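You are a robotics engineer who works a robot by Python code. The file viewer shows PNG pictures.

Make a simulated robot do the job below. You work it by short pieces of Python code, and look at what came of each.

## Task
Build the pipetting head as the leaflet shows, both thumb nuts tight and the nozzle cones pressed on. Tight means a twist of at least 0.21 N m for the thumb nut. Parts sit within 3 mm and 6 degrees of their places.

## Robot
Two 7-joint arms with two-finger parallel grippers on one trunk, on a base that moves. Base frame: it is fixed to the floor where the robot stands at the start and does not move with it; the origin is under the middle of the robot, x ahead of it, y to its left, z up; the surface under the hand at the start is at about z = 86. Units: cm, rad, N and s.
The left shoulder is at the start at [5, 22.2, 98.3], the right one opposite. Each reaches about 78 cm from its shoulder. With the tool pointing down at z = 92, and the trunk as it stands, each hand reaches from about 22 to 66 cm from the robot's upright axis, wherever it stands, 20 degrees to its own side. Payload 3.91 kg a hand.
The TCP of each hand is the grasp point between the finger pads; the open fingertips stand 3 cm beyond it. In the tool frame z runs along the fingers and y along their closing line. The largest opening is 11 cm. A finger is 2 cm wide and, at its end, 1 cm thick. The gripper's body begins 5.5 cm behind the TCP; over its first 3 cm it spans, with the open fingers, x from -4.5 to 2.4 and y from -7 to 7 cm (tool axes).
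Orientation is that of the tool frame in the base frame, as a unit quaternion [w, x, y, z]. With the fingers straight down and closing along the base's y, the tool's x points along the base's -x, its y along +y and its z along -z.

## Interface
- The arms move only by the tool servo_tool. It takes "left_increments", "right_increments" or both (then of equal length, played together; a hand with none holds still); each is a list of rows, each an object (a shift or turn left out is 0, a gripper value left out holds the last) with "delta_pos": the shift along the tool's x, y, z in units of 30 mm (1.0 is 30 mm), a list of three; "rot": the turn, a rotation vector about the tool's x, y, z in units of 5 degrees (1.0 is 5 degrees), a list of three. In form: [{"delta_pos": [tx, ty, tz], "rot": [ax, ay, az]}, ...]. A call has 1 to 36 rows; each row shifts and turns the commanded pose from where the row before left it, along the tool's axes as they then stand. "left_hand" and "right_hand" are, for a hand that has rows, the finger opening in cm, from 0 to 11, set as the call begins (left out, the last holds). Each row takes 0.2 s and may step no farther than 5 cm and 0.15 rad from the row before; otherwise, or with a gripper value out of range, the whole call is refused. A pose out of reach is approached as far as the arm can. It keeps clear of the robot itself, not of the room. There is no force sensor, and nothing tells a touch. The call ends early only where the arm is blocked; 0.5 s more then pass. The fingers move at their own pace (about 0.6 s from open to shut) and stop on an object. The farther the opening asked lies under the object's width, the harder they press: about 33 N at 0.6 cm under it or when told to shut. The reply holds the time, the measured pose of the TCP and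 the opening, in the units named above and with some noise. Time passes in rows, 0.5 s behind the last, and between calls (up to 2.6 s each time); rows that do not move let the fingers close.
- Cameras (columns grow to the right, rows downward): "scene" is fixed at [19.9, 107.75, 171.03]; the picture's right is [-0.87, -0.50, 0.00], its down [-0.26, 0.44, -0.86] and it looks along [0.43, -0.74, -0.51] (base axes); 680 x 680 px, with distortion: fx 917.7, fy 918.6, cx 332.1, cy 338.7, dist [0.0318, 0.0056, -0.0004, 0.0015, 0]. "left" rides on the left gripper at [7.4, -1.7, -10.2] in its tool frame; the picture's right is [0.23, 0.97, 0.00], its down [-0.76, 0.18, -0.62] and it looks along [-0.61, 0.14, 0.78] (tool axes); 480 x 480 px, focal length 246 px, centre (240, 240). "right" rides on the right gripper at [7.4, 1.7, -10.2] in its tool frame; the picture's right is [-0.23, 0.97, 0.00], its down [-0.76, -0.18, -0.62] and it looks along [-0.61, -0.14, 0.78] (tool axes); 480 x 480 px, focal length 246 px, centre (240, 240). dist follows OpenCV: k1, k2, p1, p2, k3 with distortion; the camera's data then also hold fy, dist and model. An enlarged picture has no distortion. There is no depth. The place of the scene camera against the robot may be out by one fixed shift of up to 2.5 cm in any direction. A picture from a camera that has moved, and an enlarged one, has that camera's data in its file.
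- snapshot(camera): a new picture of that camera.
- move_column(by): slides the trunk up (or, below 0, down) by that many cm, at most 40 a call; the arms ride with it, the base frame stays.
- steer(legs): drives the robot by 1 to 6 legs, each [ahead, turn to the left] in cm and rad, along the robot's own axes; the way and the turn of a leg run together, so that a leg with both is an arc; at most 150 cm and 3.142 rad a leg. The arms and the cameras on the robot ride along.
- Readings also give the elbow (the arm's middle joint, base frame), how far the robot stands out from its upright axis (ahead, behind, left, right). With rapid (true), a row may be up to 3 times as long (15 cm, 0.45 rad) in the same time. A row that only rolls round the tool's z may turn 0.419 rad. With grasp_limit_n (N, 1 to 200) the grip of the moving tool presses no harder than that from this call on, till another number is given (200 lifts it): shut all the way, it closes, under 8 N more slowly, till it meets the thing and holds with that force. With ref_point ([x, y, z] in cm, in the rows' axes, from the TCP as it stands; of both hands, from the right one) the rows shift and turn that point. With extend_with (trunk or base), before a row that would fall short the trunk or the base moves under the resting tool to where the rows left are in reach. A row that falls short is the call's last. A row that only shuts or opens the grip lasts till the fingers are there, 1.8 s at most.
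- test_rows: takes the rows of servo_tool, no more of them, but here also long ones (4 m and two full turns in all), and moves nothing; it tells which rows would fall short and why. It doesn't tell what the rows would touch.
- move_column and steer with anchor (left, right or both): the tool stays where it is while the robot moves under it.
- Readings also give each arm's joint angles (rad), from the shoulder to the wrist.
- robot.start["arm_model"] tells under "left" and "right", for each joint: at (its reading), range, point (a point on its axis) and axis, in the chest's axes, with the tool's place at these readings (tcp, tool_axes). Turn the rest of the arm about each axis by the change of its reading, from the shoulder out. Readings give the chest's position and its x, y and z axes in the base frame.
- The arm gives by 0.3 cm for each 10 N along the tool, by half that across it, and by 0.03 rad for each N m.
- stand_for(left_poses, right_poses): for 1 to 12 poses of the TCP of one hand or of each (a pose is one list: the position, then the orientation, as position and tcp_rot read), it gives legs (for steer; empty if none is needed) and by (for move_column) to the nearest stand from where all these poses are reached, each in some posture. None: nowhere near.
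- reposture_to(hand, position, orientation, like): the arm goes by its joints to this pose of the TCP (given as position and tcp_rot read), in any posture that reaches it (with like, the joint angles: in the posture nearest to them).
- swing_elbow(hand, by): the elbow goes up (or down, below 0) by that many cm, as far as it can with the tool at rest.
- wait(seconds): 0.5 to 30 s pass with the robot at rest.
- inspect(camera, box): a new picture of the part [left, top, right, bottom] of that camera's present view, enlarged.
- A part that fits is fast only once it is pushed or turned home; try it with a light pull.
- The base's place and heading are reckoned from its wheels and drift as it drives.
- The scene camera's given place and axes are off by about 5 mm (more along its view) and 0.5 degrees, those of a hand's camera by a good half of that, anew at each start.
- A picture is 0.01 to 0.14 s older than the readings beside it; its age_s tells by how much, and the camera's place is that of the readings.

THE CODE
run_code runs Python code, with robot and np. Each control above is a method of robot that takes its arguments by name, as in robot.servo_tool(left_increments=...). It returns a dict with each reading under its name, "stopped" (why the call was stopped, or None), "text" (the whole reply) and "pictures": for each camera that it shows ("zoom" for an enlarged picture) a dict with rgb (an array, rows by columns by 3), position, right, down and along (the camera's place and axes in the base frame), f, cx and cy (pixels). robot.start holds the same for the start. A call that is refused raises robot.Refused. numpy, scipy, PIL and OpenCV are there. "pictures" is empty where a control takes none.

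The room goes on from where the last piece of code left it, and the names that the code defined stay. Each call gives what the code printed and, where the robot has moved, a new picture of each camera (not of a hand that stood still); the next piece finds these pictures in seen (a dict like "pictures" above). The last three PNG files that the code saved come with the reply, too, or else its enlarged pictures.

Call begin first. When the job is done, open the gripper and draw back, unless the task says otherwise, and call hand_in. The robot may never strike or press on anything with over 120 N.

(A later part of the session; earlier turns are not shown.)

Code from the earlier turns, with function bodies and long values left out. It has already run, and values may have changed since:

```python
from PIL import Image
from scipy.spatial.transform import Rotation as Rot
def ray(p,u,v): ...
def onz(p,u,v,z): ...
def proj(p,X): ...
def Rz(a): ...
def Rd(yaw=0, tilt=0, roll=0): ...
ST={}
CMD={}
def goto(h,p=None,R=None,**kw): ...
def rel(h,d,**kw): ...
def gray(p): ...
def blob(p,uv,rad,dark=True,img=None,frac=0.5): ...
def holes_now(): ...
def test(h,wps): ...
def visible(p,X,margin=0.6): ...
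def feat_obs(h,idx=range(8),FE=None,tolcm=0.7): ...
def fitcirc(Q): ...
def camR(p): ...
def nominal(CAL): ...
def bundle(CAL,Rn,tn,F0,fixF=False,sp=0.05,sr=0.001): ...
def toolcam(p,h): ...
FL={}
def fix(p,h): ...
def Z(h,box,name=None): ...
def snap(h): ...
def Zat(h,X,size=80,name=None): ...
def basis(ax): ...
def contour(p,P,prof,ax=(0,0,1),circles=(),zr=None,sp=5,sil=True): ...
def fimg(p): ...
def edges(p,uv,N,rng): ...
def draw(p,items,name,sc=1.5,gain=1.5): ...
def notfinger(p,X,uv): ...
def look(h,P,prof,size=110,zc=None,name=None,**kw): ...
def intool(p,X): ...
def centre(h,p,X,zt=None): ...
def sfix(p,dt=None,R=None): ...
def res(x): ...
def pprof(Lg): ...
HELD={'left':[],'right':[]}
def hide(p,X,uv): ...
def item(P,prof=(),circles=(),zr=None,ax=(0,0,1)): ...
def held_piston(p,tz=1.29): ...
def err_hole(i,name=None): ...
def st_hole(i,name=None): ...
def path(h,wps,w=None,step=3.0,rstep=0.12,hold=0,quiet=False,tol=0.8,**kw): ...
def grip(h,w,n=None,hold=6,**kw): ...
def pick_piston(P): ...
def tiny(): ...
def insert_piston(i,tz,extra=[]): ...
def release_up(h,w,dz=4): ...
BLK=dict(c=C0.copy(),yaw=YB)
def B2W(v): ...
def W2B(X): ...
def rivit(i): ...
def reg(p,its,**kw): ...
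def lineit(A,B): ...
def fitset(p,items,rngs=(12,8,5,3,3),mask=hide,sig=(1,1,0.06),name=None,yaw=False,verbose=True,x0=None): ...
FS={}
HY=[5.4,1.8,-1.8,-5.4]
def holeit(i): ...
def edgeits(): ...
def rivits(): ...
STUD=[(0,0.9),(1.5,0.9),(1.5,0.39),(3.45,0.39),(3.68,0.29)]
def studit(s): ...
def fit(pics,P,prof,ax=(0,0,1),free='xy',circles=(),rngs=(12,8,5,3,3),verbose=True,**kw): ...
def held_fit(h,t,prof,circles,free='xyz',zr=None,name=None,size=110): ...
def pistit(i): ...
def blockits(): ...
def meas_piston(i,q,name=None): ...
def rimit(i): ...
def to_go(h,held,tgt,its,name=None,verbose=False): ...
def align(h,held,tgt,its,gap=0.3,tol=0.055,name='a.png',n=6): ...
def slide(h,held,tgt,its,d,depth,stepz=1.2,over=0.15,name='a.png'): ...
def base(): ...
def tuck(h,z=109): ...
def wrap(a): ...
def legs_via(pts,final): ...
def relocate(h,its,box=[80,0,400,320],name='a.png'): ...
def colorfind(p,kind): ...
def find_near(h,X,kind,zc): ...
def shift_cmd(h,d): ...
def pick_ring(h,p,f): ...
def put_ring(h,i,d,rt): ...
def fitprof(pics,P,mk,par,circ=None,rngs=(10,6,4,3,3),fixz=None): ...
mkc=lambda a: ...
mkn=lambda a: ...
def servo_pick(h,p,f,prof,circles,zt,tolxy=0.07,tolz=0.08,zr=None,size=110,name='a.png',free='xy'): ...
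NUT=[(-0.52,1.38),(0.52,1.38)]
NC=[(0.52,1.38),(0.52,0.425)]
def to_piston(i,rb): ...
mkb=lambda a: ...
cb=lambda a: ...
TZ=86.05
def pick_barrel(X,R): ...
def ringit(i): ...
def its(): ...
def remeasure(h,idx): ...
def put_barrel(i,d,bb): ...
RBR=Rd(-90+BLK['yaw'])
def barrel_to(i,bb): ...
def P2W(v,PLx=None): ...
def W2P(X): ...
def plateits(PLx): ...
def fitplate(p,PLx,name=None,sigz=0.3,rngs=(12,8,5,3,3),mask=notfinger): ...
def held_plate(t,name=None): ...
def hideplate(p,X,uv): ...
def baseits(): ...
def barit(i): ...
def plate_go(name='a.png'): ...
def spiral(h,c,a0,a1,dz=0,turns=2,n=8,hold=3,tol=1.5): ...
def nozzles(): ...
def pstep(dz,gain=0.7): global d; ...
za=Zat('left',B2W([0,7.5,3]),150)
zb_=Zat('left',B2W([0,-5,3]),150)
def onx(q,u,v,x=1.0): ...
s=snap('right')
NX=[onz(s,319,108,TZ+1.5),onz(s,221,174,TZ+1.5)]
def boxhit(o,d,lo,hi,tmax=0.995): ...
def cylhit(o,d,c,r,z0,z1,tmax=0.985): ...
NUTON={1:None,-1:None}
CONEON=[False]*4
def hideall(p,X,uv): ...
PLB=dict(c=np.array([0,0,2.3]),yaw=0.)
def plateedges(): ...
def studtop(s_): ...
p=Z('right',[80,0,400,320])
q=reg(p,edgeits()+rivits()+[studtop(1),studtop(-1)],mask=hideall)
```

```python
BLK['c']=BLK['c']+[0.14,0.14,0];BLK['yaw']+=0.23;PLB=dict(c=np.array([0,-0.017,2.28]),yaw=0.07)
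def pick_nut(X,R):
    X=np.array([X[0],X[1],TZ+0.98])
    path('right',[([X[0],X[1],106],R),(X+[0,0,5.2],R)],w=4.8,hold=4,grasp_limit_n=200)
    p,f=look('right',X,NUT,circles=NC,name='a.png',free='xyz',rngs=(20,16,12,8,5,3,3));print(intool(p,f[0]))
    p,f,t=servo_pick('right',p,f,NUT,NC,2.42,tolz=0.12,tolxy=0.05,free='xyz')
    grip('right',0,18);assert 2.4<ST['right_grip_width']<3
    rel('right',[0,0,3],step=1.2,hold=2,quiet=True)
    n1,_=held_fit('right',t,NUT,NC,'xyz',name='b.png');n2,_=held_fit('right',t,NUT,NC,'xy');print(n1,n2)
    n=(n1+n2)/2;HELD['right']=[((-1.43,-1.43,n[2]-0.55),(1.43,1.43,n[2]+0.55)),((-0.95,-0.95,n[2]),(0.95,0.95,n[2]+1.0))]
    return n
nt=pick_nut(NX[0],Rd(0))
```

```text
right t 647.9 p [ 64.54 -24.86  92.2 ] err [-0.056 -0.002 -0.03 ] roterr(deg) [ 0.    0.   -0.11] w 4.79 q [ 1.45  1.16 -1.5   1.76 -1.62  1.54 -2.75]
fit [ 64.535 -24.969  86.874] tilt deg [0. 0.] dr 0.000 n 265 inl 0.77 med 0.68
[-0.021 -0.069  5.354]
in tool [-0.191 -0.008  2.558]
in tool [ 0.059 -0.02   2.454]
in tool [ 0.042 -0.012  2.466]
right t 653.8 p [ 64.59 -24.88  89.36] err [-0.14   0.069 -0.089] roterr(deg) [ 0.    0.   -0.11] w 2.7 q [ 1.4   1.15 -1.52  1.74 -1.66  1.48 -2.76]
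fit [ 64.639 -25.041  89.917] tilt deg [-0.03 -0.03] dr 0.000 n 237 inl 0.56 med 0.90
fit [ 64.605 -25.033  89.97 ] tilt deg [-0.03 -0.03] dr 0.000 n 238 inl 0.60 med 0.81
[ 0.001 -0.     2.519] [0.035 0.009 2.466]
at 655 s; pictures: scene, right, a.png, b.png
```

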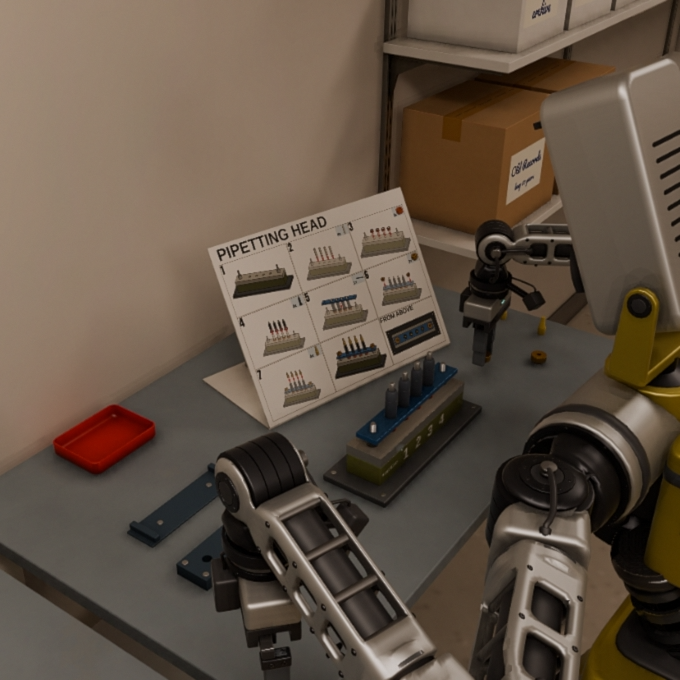

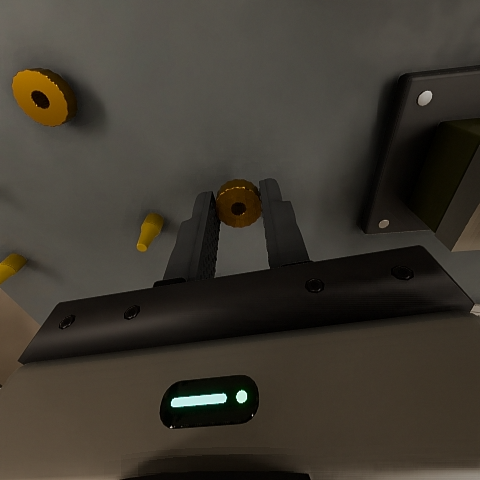

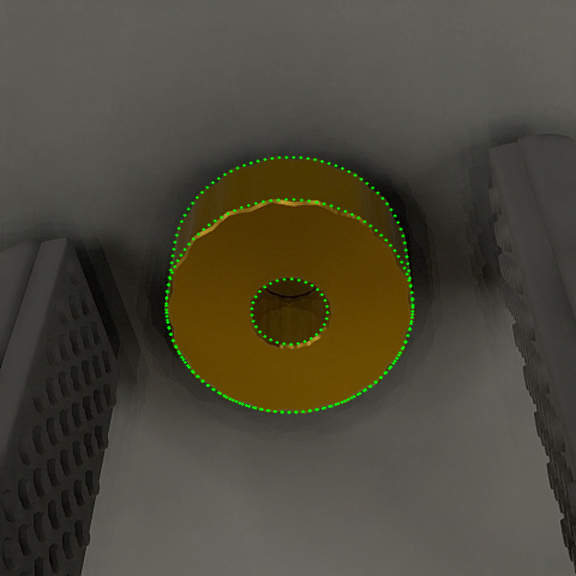

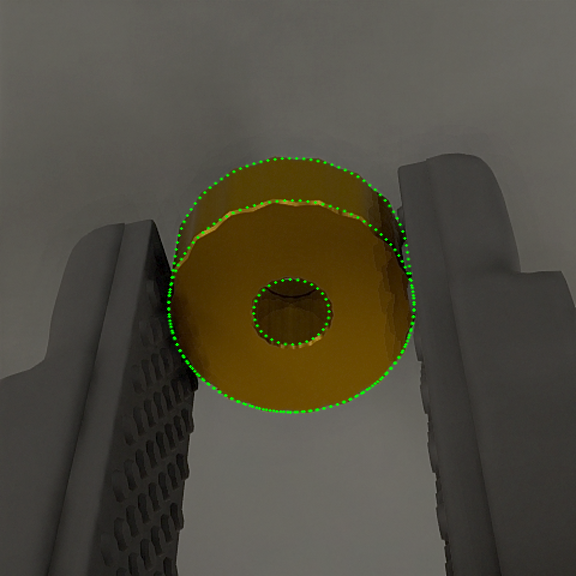

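```python
def nutits(s_): return edgeits()+rivits()+plateedges()+[studtop(s_)]
def nut_go(s_,nb,name='c.png'):
    p=Z('right',[100,0,380,280]);sh=fitset(p,nutits(s_),mask=hideall,name=name,verbose=False,rngs=(10,6,4,3,3))
    d=p['Rt']@(intool(p,B2W([0,s_*10.2,3.68])+sh)-nb)
    print('to go',d,'sh',sh,'n %d inl %.2f'%(FS['n'],FS['inl']));return d
def nut_align(s_,nb,gap=0.25,tol=0.05,n=7):
    for k in range(n):
        d=nut_go(s_,nb)
        assert np.linalg.norm(d[:2])<0.8
        if np.linalg.norm(d[:2])<tol and abs(d[2]+gap)<0.15 or k==n-1: break
        g=1.0 if np.linalg.norm(d[:2])>0.15 else 0.8
        rel('right',[g*d[0],g*d[1],d[2]+gap],step=0.7,hold=3,quiet=True)
    return d
nb=nt+[0,0,0.98]
S1p=B2W([0,10.2,3.68])
wp=[([64.6,-24.9,106],Rd(0)),([S1p[0],S1p[1],106],Rd(40)),(S1p+[0,0,nb[2]+1.2],Rd(40))]
test('right',wp)
r=path('right',wp,hold=3);print([ (k,v) for k,v in r.items() if 'allow' in k])
d=nut_align(1,nb)
Z('scene',[335,375,425,465],'b.png');
```

```text
every row is in reach
right t 659.4 p [ 69.5    9.83 100.32] err [ 0.07   0.163 -0.239] roterr(deg) [-0.07 -0.15  0.13] w 2.7 q [ 1.65  0.23 -1.47  1.63 -1.49  1.68 -2.65]
[("right joints allow a turn about the tool's z of", [6.283, -0.349])]
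to go [-0.15  -0.176 -1.018] sh [-0.134 -0.099 -0.005] n 119 inl 0.81
to go [ 0.153  0.049 -0.25 ] sh [-0.139 -0.065 -0.021] n 112 inl 0.82
to go [-0.015  0.075 -0.291] sh [-0.051 -0.087  0.02 ] n 116 inl 0.83
to go [-0.122  0.024 -0.226] sh [-0.164 -0.068 -0.003] n 113 inl 0.84
to go [-0.041 -0.005 -0.332] sh [-0.171 -0.128 -0.003] n 112 inl 0.84
at 663 s; pictures: scene, right, c.png, b.png
```

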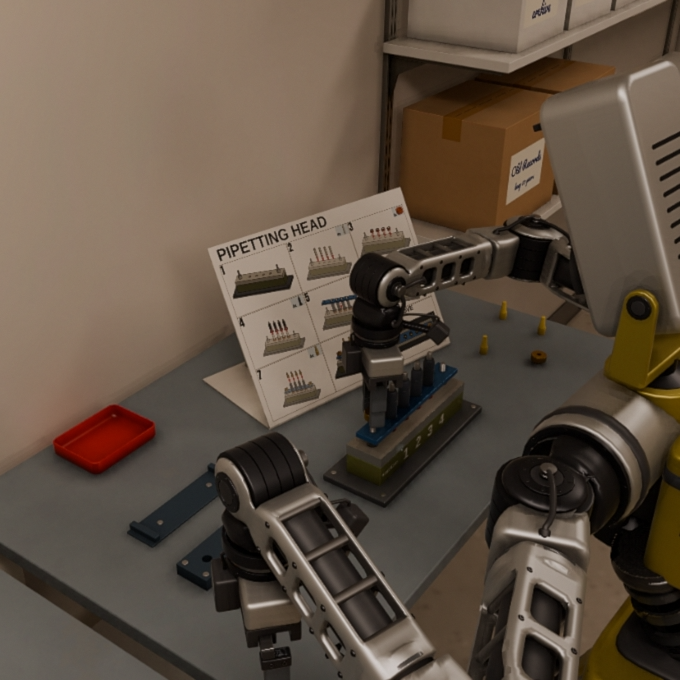

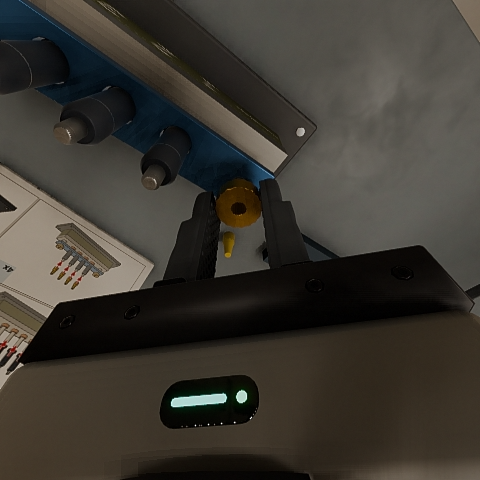

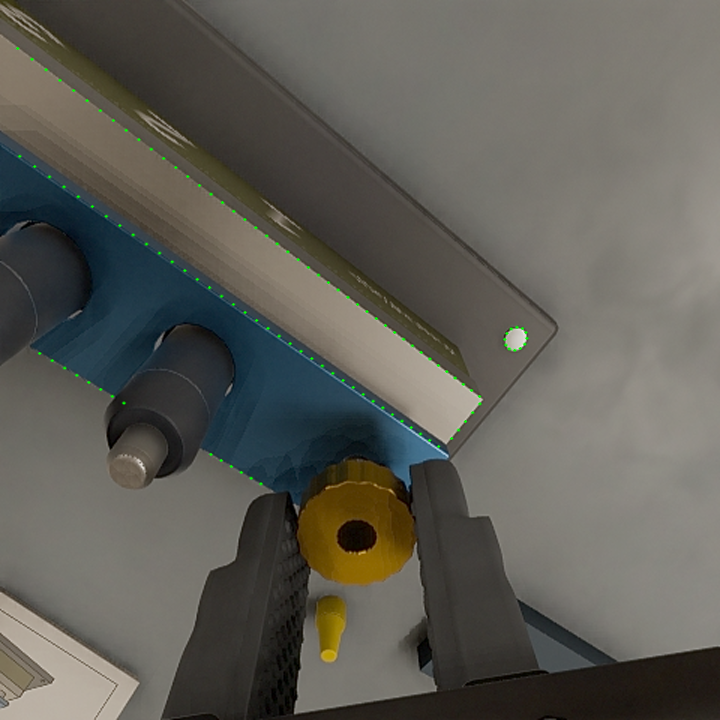

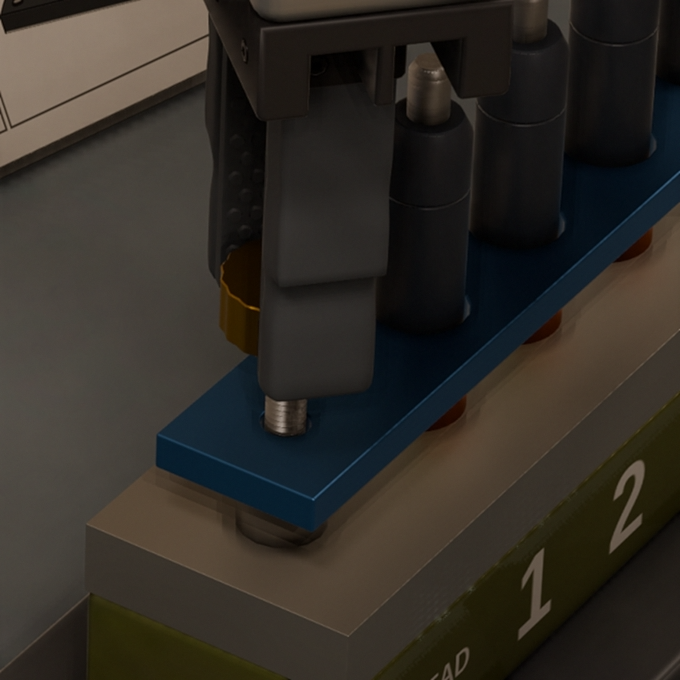

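```python
def zstat(s_,nb,tag=''):
    d=nut_go(s_,nb);tz=BLK['c'][2]+3.68-d[2]+nb[2];print(tag,'   depth %.2f  true-cmd z %.2f'%(d[2],tz-CMD['right'][0][2]));return d,tz-CMD['right'][0][2]
d,e0=zstat(1,nb)
rel('right',[0,0,d[2]-0.15],step=0.25,hold=3,quiet=True);d,e=zstat(1,nb)
for k in range(6):
    rel('right',[0.5*d[0],0.5*d[1],-0.18],hold=3,quiet=True);d,e=zstat(1,nb)
    if e-e0>0.22: break
print(held_fit('right',nt,NUT,NC,'xyz',name='b.png'))
```

```text
to go [-0.04  -0.004 -0.335] sh [-0.17  -0.127 -0.006] n 113 inl 0.82
    depth -0.33  true-cmd z -0.08
to go [-0.045 -0.024  0.155] sh [-0.088 -0.126 -0.009] n 111 inl 0.79
    depth 0.15  true-cmd z -0.09
to go [-0.101  0.006  0.342] sh [-0.169 -0.172 -0.007] n 109 inl 0.74
    depth 0.34  true-cmd z -0.09
to go [-0.019  0.042  0.459] sh [-0.161  0.036  0.012] n 109 inl 0.73
    depth 0.46  true-cmd z -0.03
to go [-0.037 -0.043  0.76 ] sh [-0.227 -0.129 -0.011] n 106 inl 0.65
    depth 0.76  true-cmd z -0.15
to go [-0.049 -0.021  0.927] sh [-0.155 -0.173 -0.005] n 104 inl 0.75
    depth 0.93  true-cmd z -0.14
to go [-0.049 -0.023  0.929] sh [-0.155 -0.171 -0.005] n 104 inl 0.76
    depth 0.93  true-cmd z 0.04
to go [-0.062 -0.032  0.966] sh [-0.194 -0.23  -0.014] n 103 inl 0.71
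    depth 0.97  true-cmd z 0.18
fit [69.322  9.493 95.844] tilt deg [-0.46 -0.09] dr 0.000 n 236 inl 0.59 med 0.85
(array([-0.023,  0.004,  2.536]), array([-0., -0., -1.]))
at 670 s; pictures: scene, right, c.png, b.png
```

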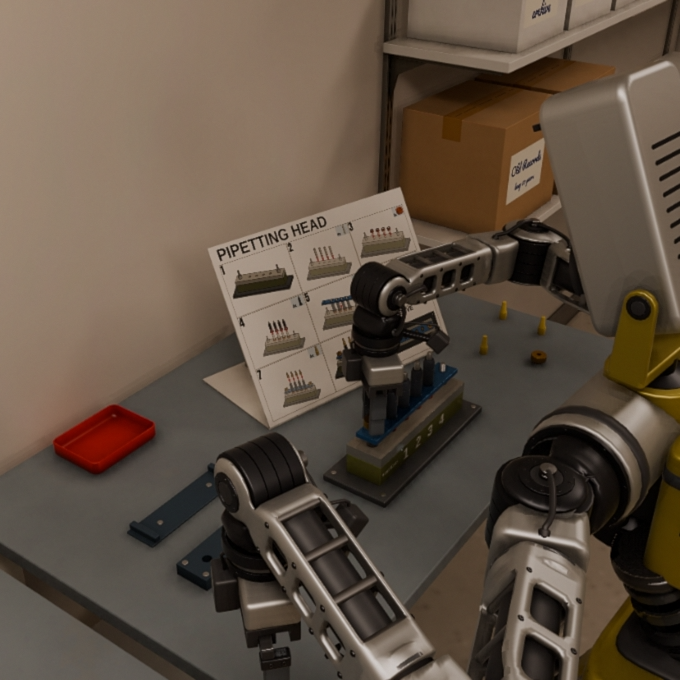

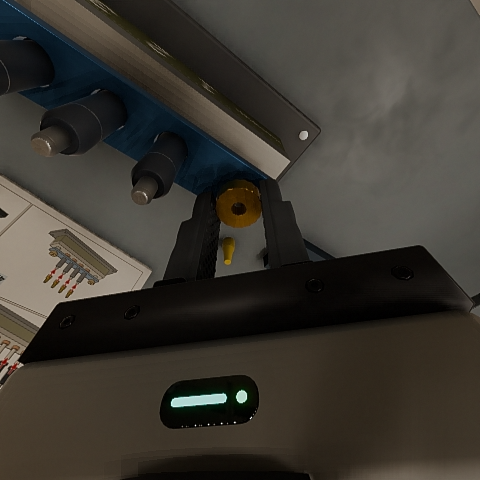

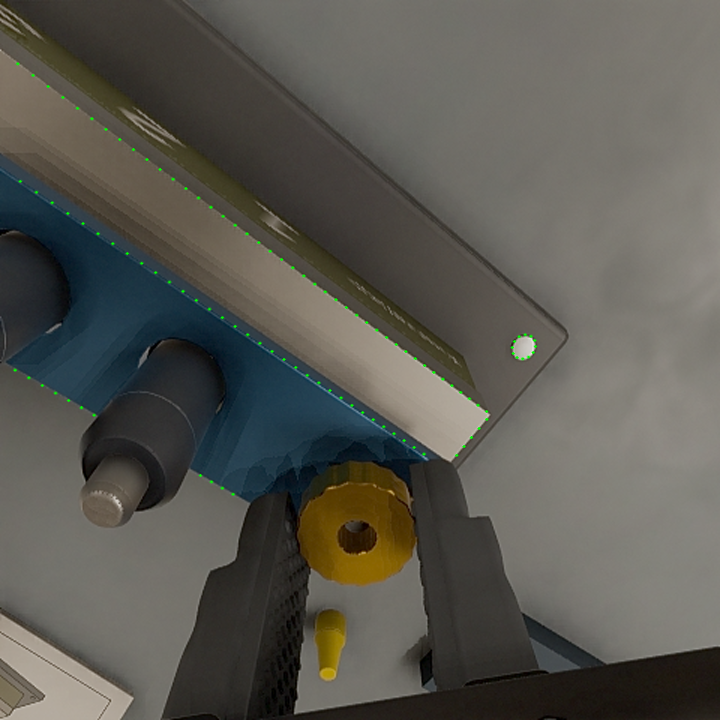

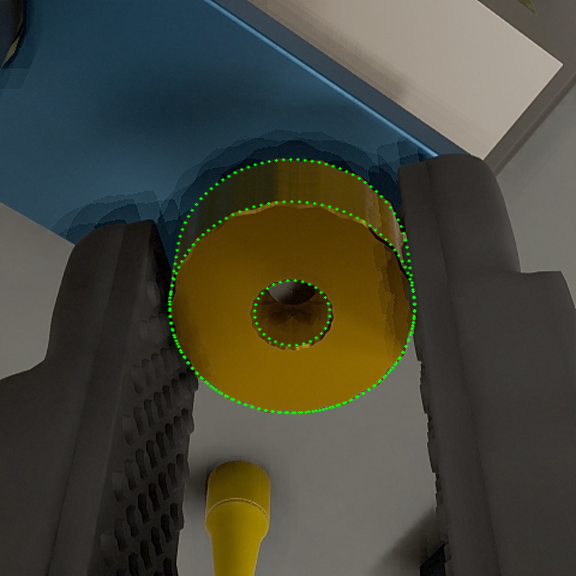

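```python
def yaw_of(R): return np.degrees(np.arctan2(-R[1,0],-R[0,0]))
def yawerr(h):
    s=snap(h);return np.degrees(Rot.from_matrix(s['Rt']@CMD[h][1].T).as_rotvec())
def knurl(h,nt):
    s=snap(h);P=s['pt']+s['Rt']@nt;p=Zat(h,P,80)
    th=np.linspace(0,2*np.pi,240,endpoint=False);top=nt-[0,0,0.52]
    def pts(r): return p['pt']+(top+np.c_[r*np.cos(th),r*np.sin(th),0*th])@p['Rt'].T
    a=proj(p,pts(1.37));b=proj(p,pts(1.47));N=b-a;sc=np.linalg.norm(N,axis=1);N/=sc[:,None]
    o,ok,st=edges(p,a,N,7);r=o/sc*0.1
    m=ok&(np.abs(np.sin(th))<0.75)
    res=[]
    for n in range(10,31):
        A=np.c_[np.cos(n*th),np.sin(n*th),np.ones_like(th),np.cos(th),np.sin(th),np.cos(2*th),np.sin(2*th)][m]
        c=np.linalg.lstsq(A,r[m],rcond=None)[0];res.append((np.hypot(c[0],c[1]),n,np.degrees(np.arctan2(c[1],c[0]))/n))
    return res
res=knurl('right',nt);print([(n,round(a,4)) for a,n,ph in res]);NK=max(res)[1]
def kphase(): 
    a,n,ph=[r for r in knurl('right',nt) if r[1]==NK][0];return round(ph,1),round(a,3)
def turn(h,deg,dxyz=(0,0,0),rstep=0.15,hold=3,**kw):
    p,R=CMD[h];n=max(1,int(np.ceil(abs(deg)/60)))
    return path(h,[(p+np.array(dxyz,float)*(k+1)/n,Rz(-deg*(k+1)/n)@R) for k in range(n)],rstep=rstep,hold=hold,quiet=True,**kw)
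rel('right',[0,0,0.08],hold=2,quiet=True)
print('start',yawerr('right'),kphase());TOT=0
for k in range(3):
    turn('right',45);TOT+=45
    d,e=zstat(1,nb,'turned %d'%TOT);print('   yawerr',yawerr('right'),'knurl',kphase(),'j7',ST['right_joint angles'][6],'w',ST['right_grip_width'])
```

```text
[(10, np.float64(0.0037)), (11, np.float64(0.002)), (12, np.float64(0.0033)), (13, np.float64(0.0015)), (14, np.float64(0.0029)), (15, np.float64(0.0033)), (16, np.float64(0.0094)), (17, np.float64(0.0034)), (18, np.float64(0.0165)), (19, np.float64(0.0052)), (20, np.float64(0.0096)), (21, np.float64(0.0042)), (22, np.float64(0.0058)), (23, np.float64(0.0028)), (24, np.float64(0.0052)), (25, np.float64(0.0044)), (26, np.float64(0.0061)), (27, np.float64(0.0038)), (28, np.float64(0.0054)), (29, np.float64(0.0022)), (30, np.float64(0.0022))]
start [ 0.1   -0.468  0.041] (np.float64(5.5), np.float64(0.016))
to go [-0.028  0.012  0.968] sh [-0.146 -0.128  0.023] n 113 inl 0.78
turned 45    depth 0.97  true-cmd z 0.10
   yawerr [-0.031 -0.691 -0.118] knurl (np.float64(6.0), np.float64(0.018)) j7 -1.848 w 2.69
to go [-0.018  0.016  0.992] sh [-0.051 -0.015 -0.06 ] n 155 inl 0.88
turned 90    depth 0.99  true-cmd z 0.08
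   yawerr [-0.019 -0.386 -0.223] knurl (np.float64(7.0), np.float64(0.016)) j7 -1.063 w 2.69
to go [0.029 0.012 1.029] sh [ 0.09  -0.014 -0.076] n 105 inl 0.95
turned 135    depth 1.03  true-cmd z 0.04
   yawerr [-0.039 -0.363 -0.141] knurl (np.float64(6.7), np.float64(0.015)) j7 -0.279 w 2.69
at 676 s; pictures: scene, right, c.png
```

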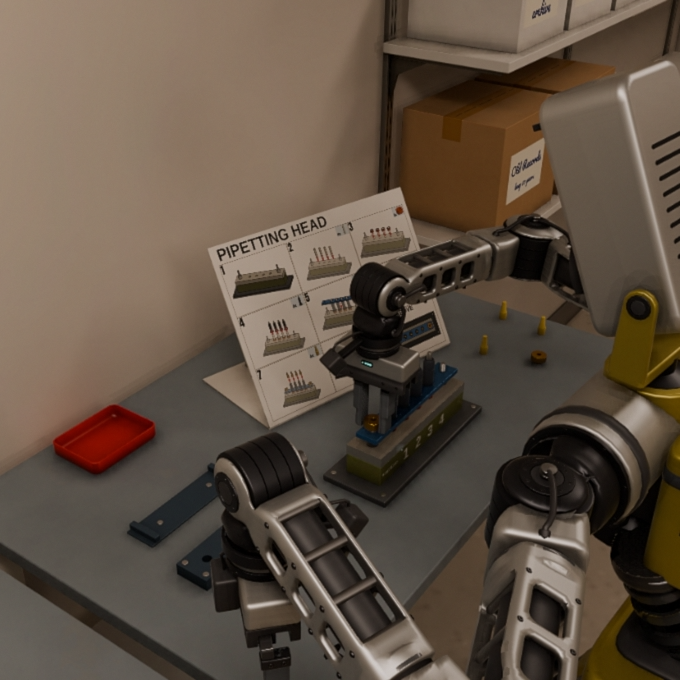

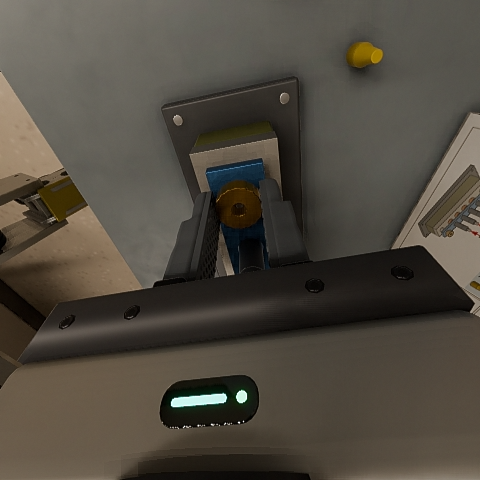

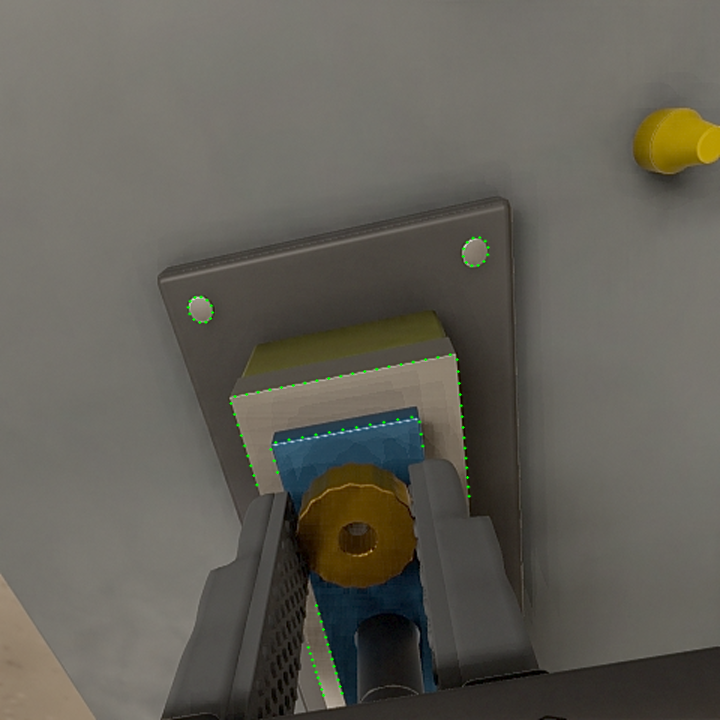

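```python
def relax(h,gain=0.25):
    e=yawerr(h);rel(h,[-e[1]*gain,e[0]*gain,0],hold=3,quiet=True);return e
print(relax('right'),yawerr('right'))
for k in range(3):
    turn('right',58,[0,0,-0.025]);TOT+=58
    d,e=zstat(1,nb,'turned %d'%TOT);print('   yawerr',yawerr('right'),'knurl',kphase(),'j7',ST['right_joint angles'][6],'w',ST['right_grip_width'])
Z('scene',[335,385,425,475],'b.png');
```

```text
[-0.039 -0.363 -0.141] [ 0.006 -0.341 -0.132]
to go [ 0.024 -0.007  1.06 ] sh [ 0.082 -0.079 -0.046] n 126 inl 0.98
turned 193    depth 1.06  true-cmd z 0.03
   yawerr [ 0.098 -0.169 -0.145] knurl (np.float64(6.5), np.float64(0.018)) j7 0.726 w 2.69
to go [ 0.009 -0.052  1.059] sh [-0.086 -0.214 -0.053] n 110 inl 0.92
turned 251    depth 1.06  true-cmd z 0.06
   yawerr [-0.123 -0.056 -0.089] knurl (np.float64(6.7), np.float64(0.016)) j7 1.735 w 2.69
to go [-0.022 -0.003  1.066] sh [-0.131 -0.114 -0.06 ] n 133 inl 0.98
turned 309    depth 1.07  true-cmd z 0.08
   yawerr [-0.138 -0.171 -0.175] knurl (np.float64(6.6), np.float64(0.015)) j7 2.744 w 2.69
at 683 s; pictures: scene, right, c.png, b.png
```

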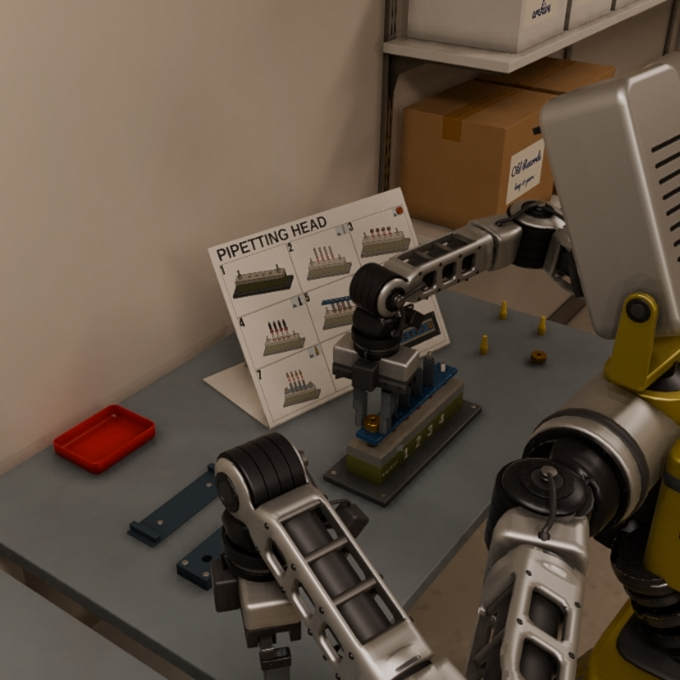

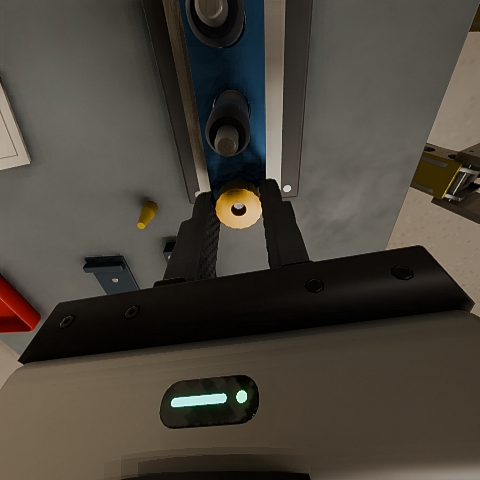

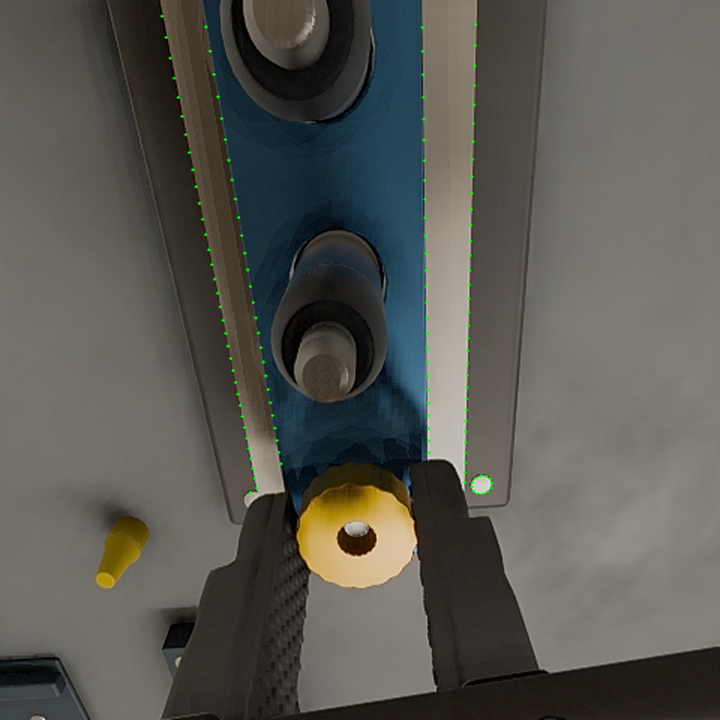

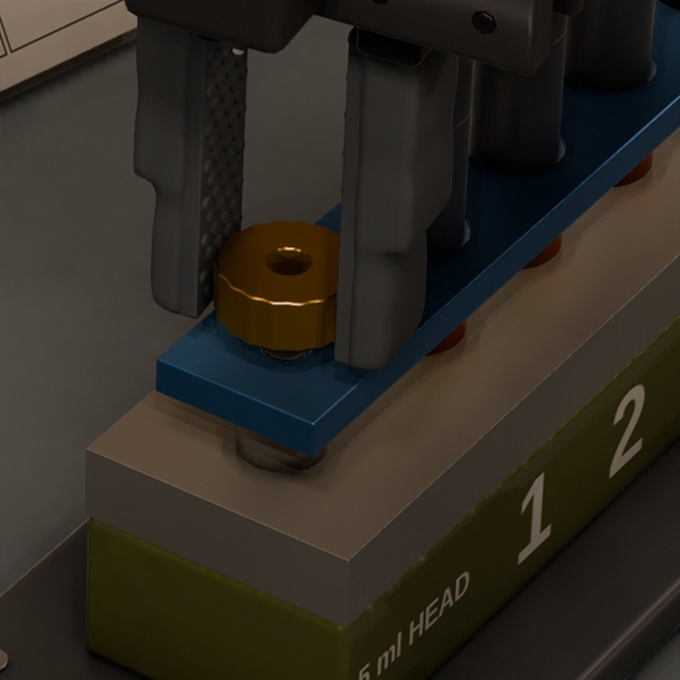

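```python
rel('right',[0,0,0.4],hold=3,quiet=True);d,e=zstat(1,nb,'pull');print(held_fit('right',nt,NUT,NC,'xyz'))
rel('right',[0,0,-0.22],hold=3,quiet=True)
def regrip(s_,nt,N=18,j7=-2.75):
    grip('right',3.6,200,hold=3,quiet=True)
    back=np.degrees(ST['right_joint angles'][6]-j7)
    turn('right',-back,rstep=0.15)
    for k in range(4):
        n,_=held_fit('right',nt,NUT,NC,'xyz');s=snap('right');dd=s['Rt']@(n-[0,0,2.48]);print('   nut in tool',n)
        if np.linalg.norm(n[:2])<0.07 and abs(n[2]-2.48)<0.1 or k==3: break
        rel('right',dd*0.85,hold=3,quiet=True)
    y0=yawerr('right')
    grip('right',0,N,quiet=True)
    n,_=held_fit('right',n,NUT,NC,'xyz');print('   gripped',n,'w',ST['right_grip_width'],'rot err open',y0,'shut',yawerr('right'))
    return n
def stroke(s_,nt,steps,deg=52,pitch=0.125):
    global TOT
    nb=nt+[0,0,0.98];k0=kphase();y0=yawerr('right')[2]
    for k in range(steps):
        if ST['right_joint angles'][6]+np.radians(deg)>2.92: break
        turn('right',deg,[0,0,-pitch*deg/360]);TOT+=deg
        p=Z('right',[100,0,380,280]);sh=fitset(p,nutits(s_),mask=hideall,verbose=False,rngs=(10,6,4,3,3),name='c.png');d=p['Rt']@(intool(p,B2W([0,s_*10.2,3.68])+sh)-nb)
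        ye=yawerr('right');kp=kphase()
        print('turned',TOT,'depth %.2f'%d[2],'rot err',ye,'knurl',kp,'j7',ST['right_joint angles'][6])
        if ye[2]-y0>0.35: return True
    return False
nt=regrip(1,nt)
stroke(1,nt,6)
```

```text
to go [-0.021 -0.009  1.087] sh [-0.116 -0.208 -0.105] n 134 inl 0.92
pull    depth 1.09  true-cmd z -0.34
fit [69.344  9.54  95.645] tilt deg [0.22 0.23] dr 0.000 n 235 inl 0.49 med 1.00
(array([-0.051, -0.003,  2.522]), array([-0.,  0., -1.]))
fit [69.353  9.662 95.832] tilt deg [-0.03 -0.14] dr 0.000 n 301 inl 0.58 med 0.86
   nut in tool [-0.114 -0.013  2.555]
fit [69.431  9.55  95.684] tilt deg [-0.19 -0.09] dr 0.000 n 301 inl 0.55 med 0.94
   nut in tool [-0.058  0.123  2.569]
fit [69.375  9.574 95.785] tilt deg [-0.18 -0.07] dr 0.000 n 304 inl 0.56 med 0.92
   nut in tool [ 0.001 -0.035  2.417]
fit [69.349  9.664 95.753] tilt deg [-0.14 -0.02] dr 0.000 n 241 inl 0.64 med 0.80
   gripped [-0.007  0.016  2.435] w 2.7 rot err open [ 0.074 -0.182 -0.394] shut [ 0.023 -0.143  0.038]
turned 361 depth 1.15 rot err [-0.2   -0.212 -0.433] knurl (np.float64(1.4), np.float64(0.015)) j7 -1.82
turned 413 depth 1.14 rot err [-0.294  0.054 -0.149] knurl (np.float64(-0.1), np.float64(0.015)) j7 -0.922
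turned 465 depth 1.10 rot err [-0.456  0.052 -0.32 ] knurl (np.float64(6.5), np.float64(0.003)) j7 -0.01
turned 517 depth 1.13 rot err [-0.464  0.172 -0.593] knurl (np.float64(1.1), np.float64(0.009)) j7 0.897
turned 569 depth 1.24 rot err [-0.27  -0.018 -0.292] knurl (np.float64(-7.0), np.float64(0.002)) j7 1.799
turned 621 depth 1.17 rot err [-0.573  0.013 -0.57 ] knurl (np.float64(-6.9), np.float64(0.004)) j7 2.707
at 712 s; pictures: scene, c.png
```

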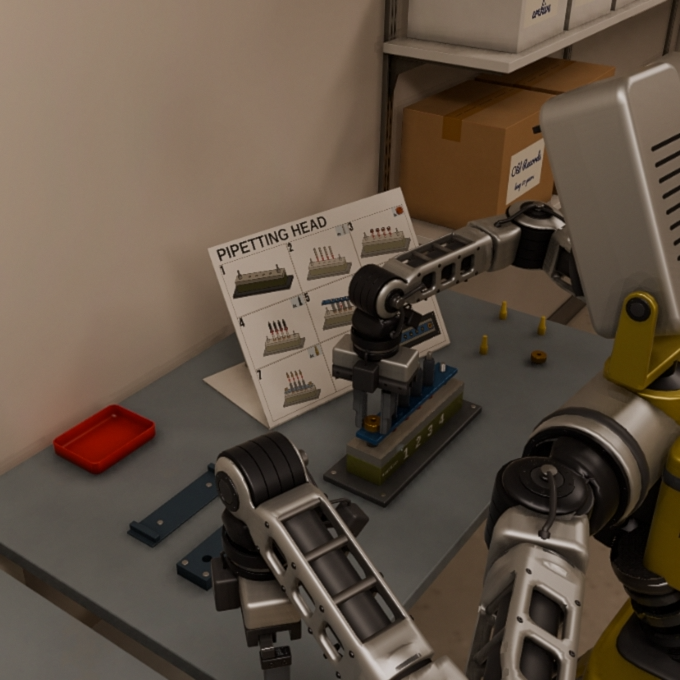

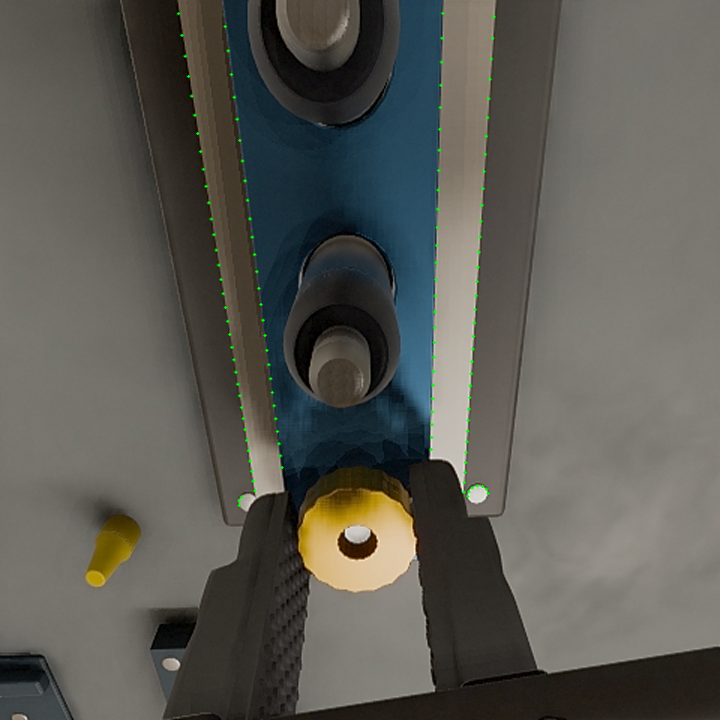

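```python
def kphase():
    global nt
    s=snap('right');P=s['pt']+s['Rt']@nt
    p,f=look('right',P,NUT,circles=NC,free='xy',size=80,rngs=(12,8,5,3),ax=-s['Rt'][:,2],verbose=False)
    n=intool(p,f[0]);a,n_,ph=[r for r in knurl('right',n) if r[1]==18][0];return float(round(ph,1)),float(round(a,3))
def scene_nut(s_,name=None,ref=None):
    P=B2W([0,s_*10.2,3.4])
    box=[350,402,396,448] if s_>0 else [420,345,466,391]
    return Z('scene',box,name)
ref1=scene_nut(1,'a.png')
nt=regrip(1,nt)
print(stroke(1,nt,6))
ref2=scene_nut(1,'b.png')
```

```text
fit [69.369  9.623 95.706] tilt deg [-0.08 -0.17] dr 0.000 n 303 inl 0.57 med 0.83
   nut in tool [-0.018 -0.149  2.484]
fit [69.383  9.559 95.651] tilt deg [ 0.05 -0.1 ] dr 0.000 n 303 inl 0.56 med 0.90
   nut in tool [-0.081  0.023  2.479]
fit [69.377  9.552 95.676] tilt deg [-0.07 -0.14] dr 0.000 n 304 inl 0.56 med 0.85
   nut in tool [ 0.058 -0.05   2.472]
fit [69.33   9.527 95.664] tilt deg [ 0.08 -0.04] dr 0.000 n 303 inl 0.59 med 0.85
   nut in tool [-0.047 -0.078  2.477]
fit [69.331  9.575 95.71 ] tilt deg [-0.03 -0.04] dr 0.000 n 241 inl 0.61 med 0.87
   gripped [-0.052  0.009  2.483] w 2.72 rot err open [ 0.043  0.081 -0.421] shut [ 0.045 -0.033 -0.089]
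turned 673 depth 1.32 rot err [-0.1    0.06  -0.616] knurl (7.6, 0.016) j7 -1.822
turned 725 depth 1.25 rot err [-0.05   0.321 -0.271] knurl (8.1, 0.01) j7 -0.927
turned 777 depth 1.23 rot err [-0.151  0.218 -0.187] knurl (7.5, 0.017) j7 -0.019
turned 829 depth 1.29 rot err [ 0.125  0.253 -0.195] knurl (7.3, 0.016) j7 0.885
turned 881 depth 1.24 rot err [-0.148  0.227 -0.487] knurl (7.0, 0.017) j7 1.796
turned 933 depth 1.22 rot err [ 0.007  0.147 -0.329] knurl (6.7, 0.019) j7 2.698
False
at 741 s; pictures: scene, a.png, c.png, b.png
```

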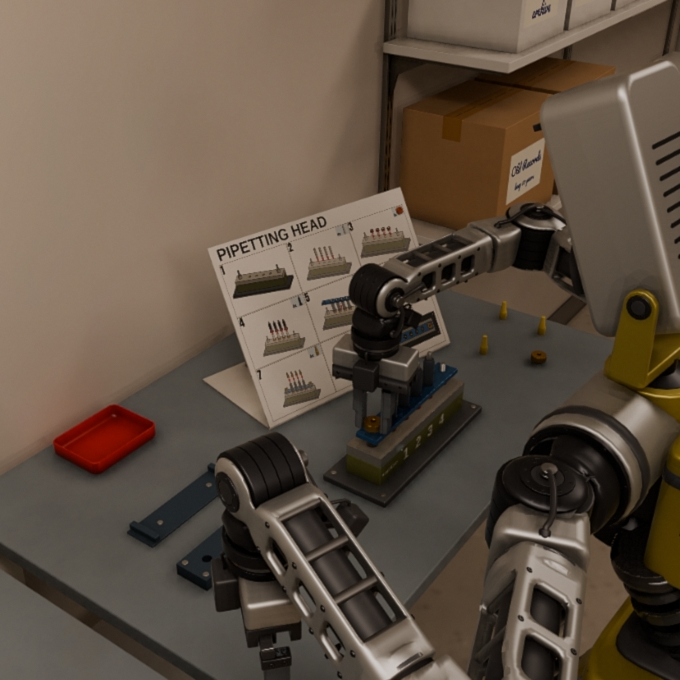

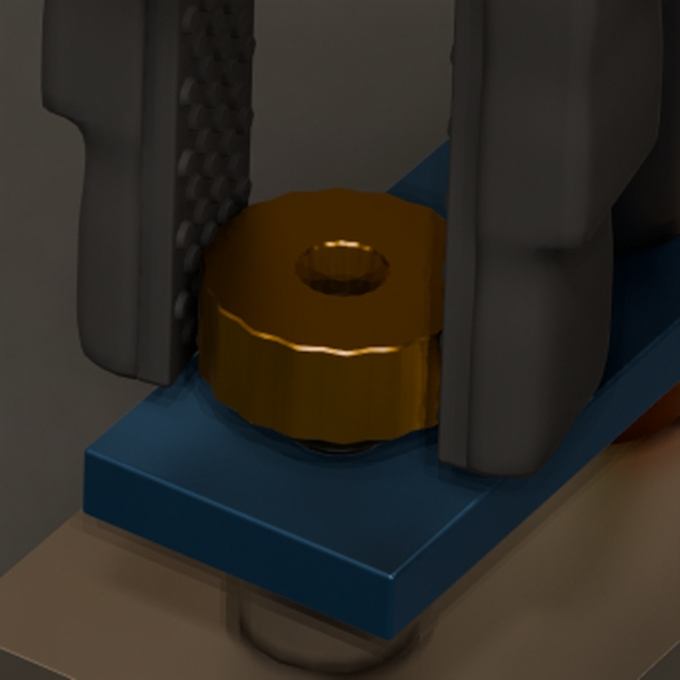

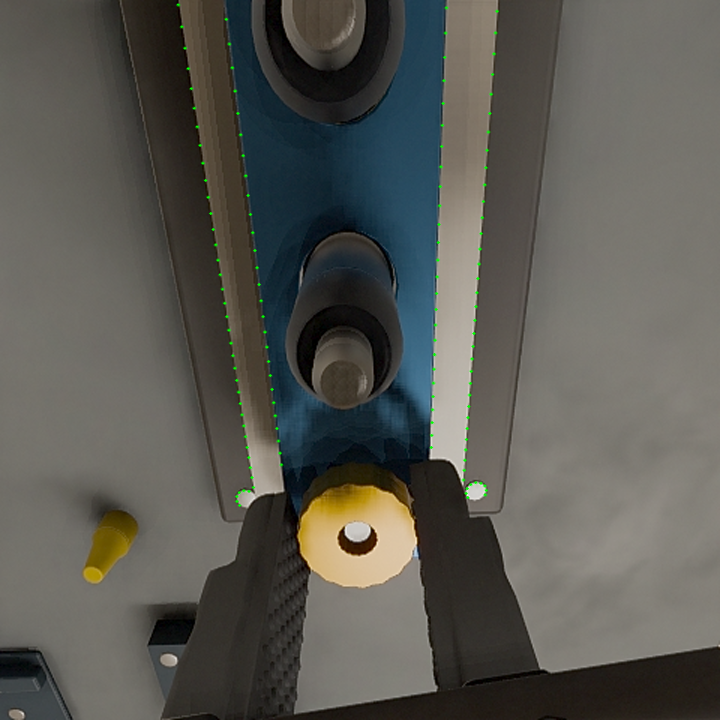

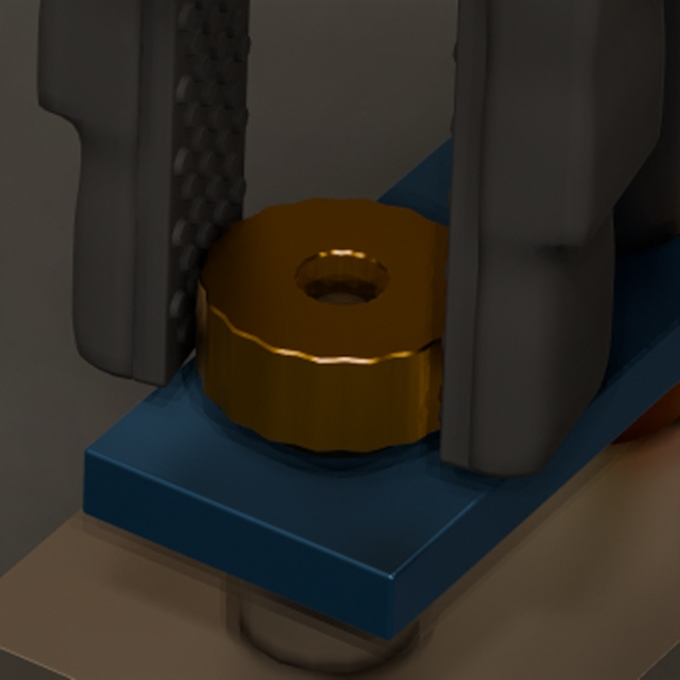

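```python
def stroke(s_,steps,deg=52,pitch=0.125):
    global TOT
    k0=kphase()[0];print('knurl at start',k0)
    for k in range(steps):
        if ST['right_joint angles'][6]+np.radians(deg)>2.92: break
        turn('right',deg,[0,0,-pitch*deg/360]);TOT+=deg
        ye=yawerr('right');kp=kphase();dk=(kp[0]-k0+10)%20-10
        print('turned',TOT,'rot err',ye,'knurl',kp,'dk %.1f'%dk,'j7',ST['right_joint angles'][6],'w',ST['right_grip_width'])
        if ye[2]>0.15 or abs(dk)>3: return True
        k0=kp[0]
    return False
nt=regrip(1,nt)
stall=stroke(1,12,26);print(stall)
ref3=scene_nut(1,'b.png')
```

```text
fit [69.319  9.589 95.567] tilt deg [0.06 0.02] dr 0.000 n 303 inl 0.59 med 0.89
   nut in tool [0.127 0.113 2.664]
fit [69.374  9.7   95.536] tilt deg [ 0.03 -0.17] dr 0.000 n 301 inl 0.59 med 0.85
   nut in tool [-0.171 -0.041  2.528]
fit [69.408  9.532 95.564] tilt deg [ 0.1  -0.12] dr 0.000 n 305 inl 0.55 med 0.92
   nut in tool [ 0.076 -0.085  2.404]
fit [69.37   9.64  95.642] tilt deg [ 0.02 -0.1 ] dr 0.000 n 303 inl 0.56 med 0.91
   nut in tool [-0.075 -0.013  2.42 ]
fit [69.368  9.649 95.624] tilt deg [ 0.06 -0.07] dr 0.000 n 236 inl 0.60 med 0.86
   gripped [-0.08   0.008  2.435] w 2.68 rot err open [ 0.098  0.021 -0.317] shut [ 0.069  0.06  -0.316]
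knurl at start -1.8
turned 959 rot err [ 0.038  0.441 -0.225] knurl (-1.5, 0.014) dk 0.3 j7 -2.286 w 2.68
turned 985 rot err [ 0.034  0.299 -0.404] knurl (-1.3, 0.016) dk 0.2 j7 -1.829 w 2.68
turned 1011 rot err [-0.159  0.169 -0.436] knurl (-1.0, 0.012) dk 0.3 j7 -1.375 w 2.68
turned 1037 rot err [ 0.089  0.24  -0.238] knurl (-0.7, 0.01) dk 0.3 j7 -0.927 w 2.68
turned 1063 rot err [ 0.019  0.287 -0.537] knurl (-1.3, 0.008) dk -0.6 j7 -0.469 w 2.68
turned 1089 rot err [ 0.088  0.364 -0.397] knurl (0.2, 0.019) dk 1.5 j7 -0.019 w 2.67
turned 1115 rot err [-0.114  0.281 -0.519] knurl (0.3, 0.018) dk 0.1 j7 0.438 w 2.67
turned 1141 rot err [-0.07   0.278 -0.418] knurl (-0.0, 0.013) dk -0.3 j7 0.887 w 2.66
turned 1167 rot err [-0.057  0.358  0.008] knurl (1.2, 0.011) dk 1.2 j7 1.332 w 2.66
turned 1193 rot err [-0.055  0.374 -0.378] knurl (2.6, 0.015) dk 1.4 j7 1.791 w 2.66
turned 1219 rot err [ 0.095  0.248 -0.163] knurl (2.2, 0.019) dk -0.4 j7 2.239 w 2.65
turned 1245 rot err [-0.12   0.281 -0.404] knurl (2.5, 0.019) dk 0.3 j7 2.697 w 2.65
False
at 776 s; pictures: scene, b.png
```

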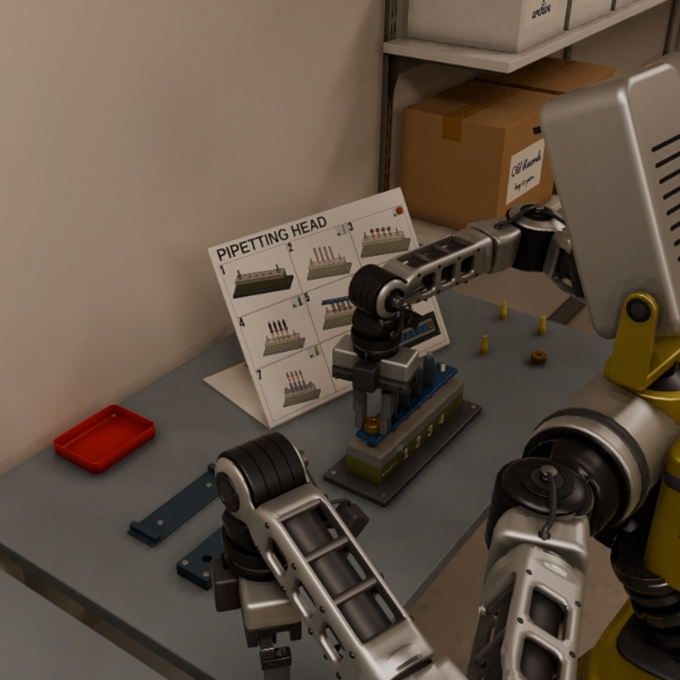

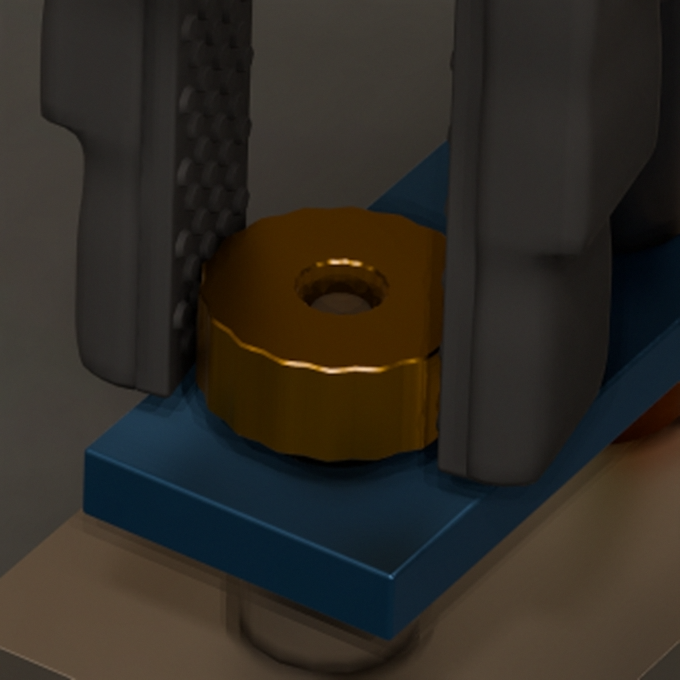

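```python
nt=regrip(1,nt)
stall=stroke(1,20,15);print(stall)
ref4=scene_nut(1,'b.png')
```

```text
fit [69.444  9.632 95.404] tilt deg [ 0.05 -0.11] dr 0.000 n 302 inl 0.57 med 0.88
   nut in tool [0.065 0.033 2.622]
fit [69.384  9.587 95.507] tilt deg [-0.03 -0.07] dr 0.000 n 303 inl 0.57 med 0.85
   nut in tool [0.005 0.024 2.492]
fit [69.387  9.579 95.505] tilt deg [-0.02 -0.09] dr 0.000 n 241 inl 0.57 med 0.87
   gripped [0.009 0.001 2.504] w 2.72 rot err open [ 0.073 -0.026 -0.341] shut [ 0.085 -0.022 -0.336]
knurl at start -6.0
turned 1260 rot err [ 0.141  0.096 -0.255] knurl (-5.6, 0.017) dk 0.4 j7 -2.477 w 2.72
turned 1275 rot err [ 0.11   0.154 -0.119] knurl (-5.8, 0.015) dk -0.2 j7 -2.217 w 2.72
turned 1290 rot err [ 0.083 -0.094  0.056] knurl (-6.0, 0.016) dk -0.2 j7 -1.958 w 2.72
turned 1305 rot err [ 0.139 -0.024 -0.244] knurl (-6.0, 0.014) dk 0.0 j7 -1.691 w 2.72
turned 1320 rot err [ 0.001 -0.117 -0.382] knurl (-6.0, 0.012) dk 0.0 j7 -1.424 w 2.72
turned 1335 rot err [ 0.012 -0.071 -0.166] knurl (-6.0, 0.013) dk 0.0 j7 -1.166 w 2.72
turned 1350 rot err [-0.081 -0.206 -0.262] knurl (-6.2, 0.012) dk -0.2 j7 -0.902 w 2.72
turned 1365 rot err [-0.105 -0.117 -0.162] knurl (-5.7, 0.011) dk 0.5 j7 -0.641 w 2.72
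turned 1380 rot err [-0.11  -0.029 -0.192] knurl (-5.8, 0.009) dk -0.1 j7 -0.38 w 2.72
turned 1395 rot err [-0.147 -0.001 -0.075] knurl (-5.9, 0.017) dk -0.1 j7 -0.124 w 2.72
turned 1410 rot err [-0.129  0.068  0.031] knurl (-6.0, 0.019) dk -0.1 j7 0.138 w 2.72
turned 1425 rot err [-0.16   0.203 -0.085] knurl (-5.8, 0.019) dk 0.2 j7 0.398 w 2.72
turned 1440 rot err [-0.036  0.214 -0.18 ] knurl (-9.3, 0.019) dk -3.5 j7 0.66 w 2.68
True
at 804 s; pictures: scene, right, b.png
```

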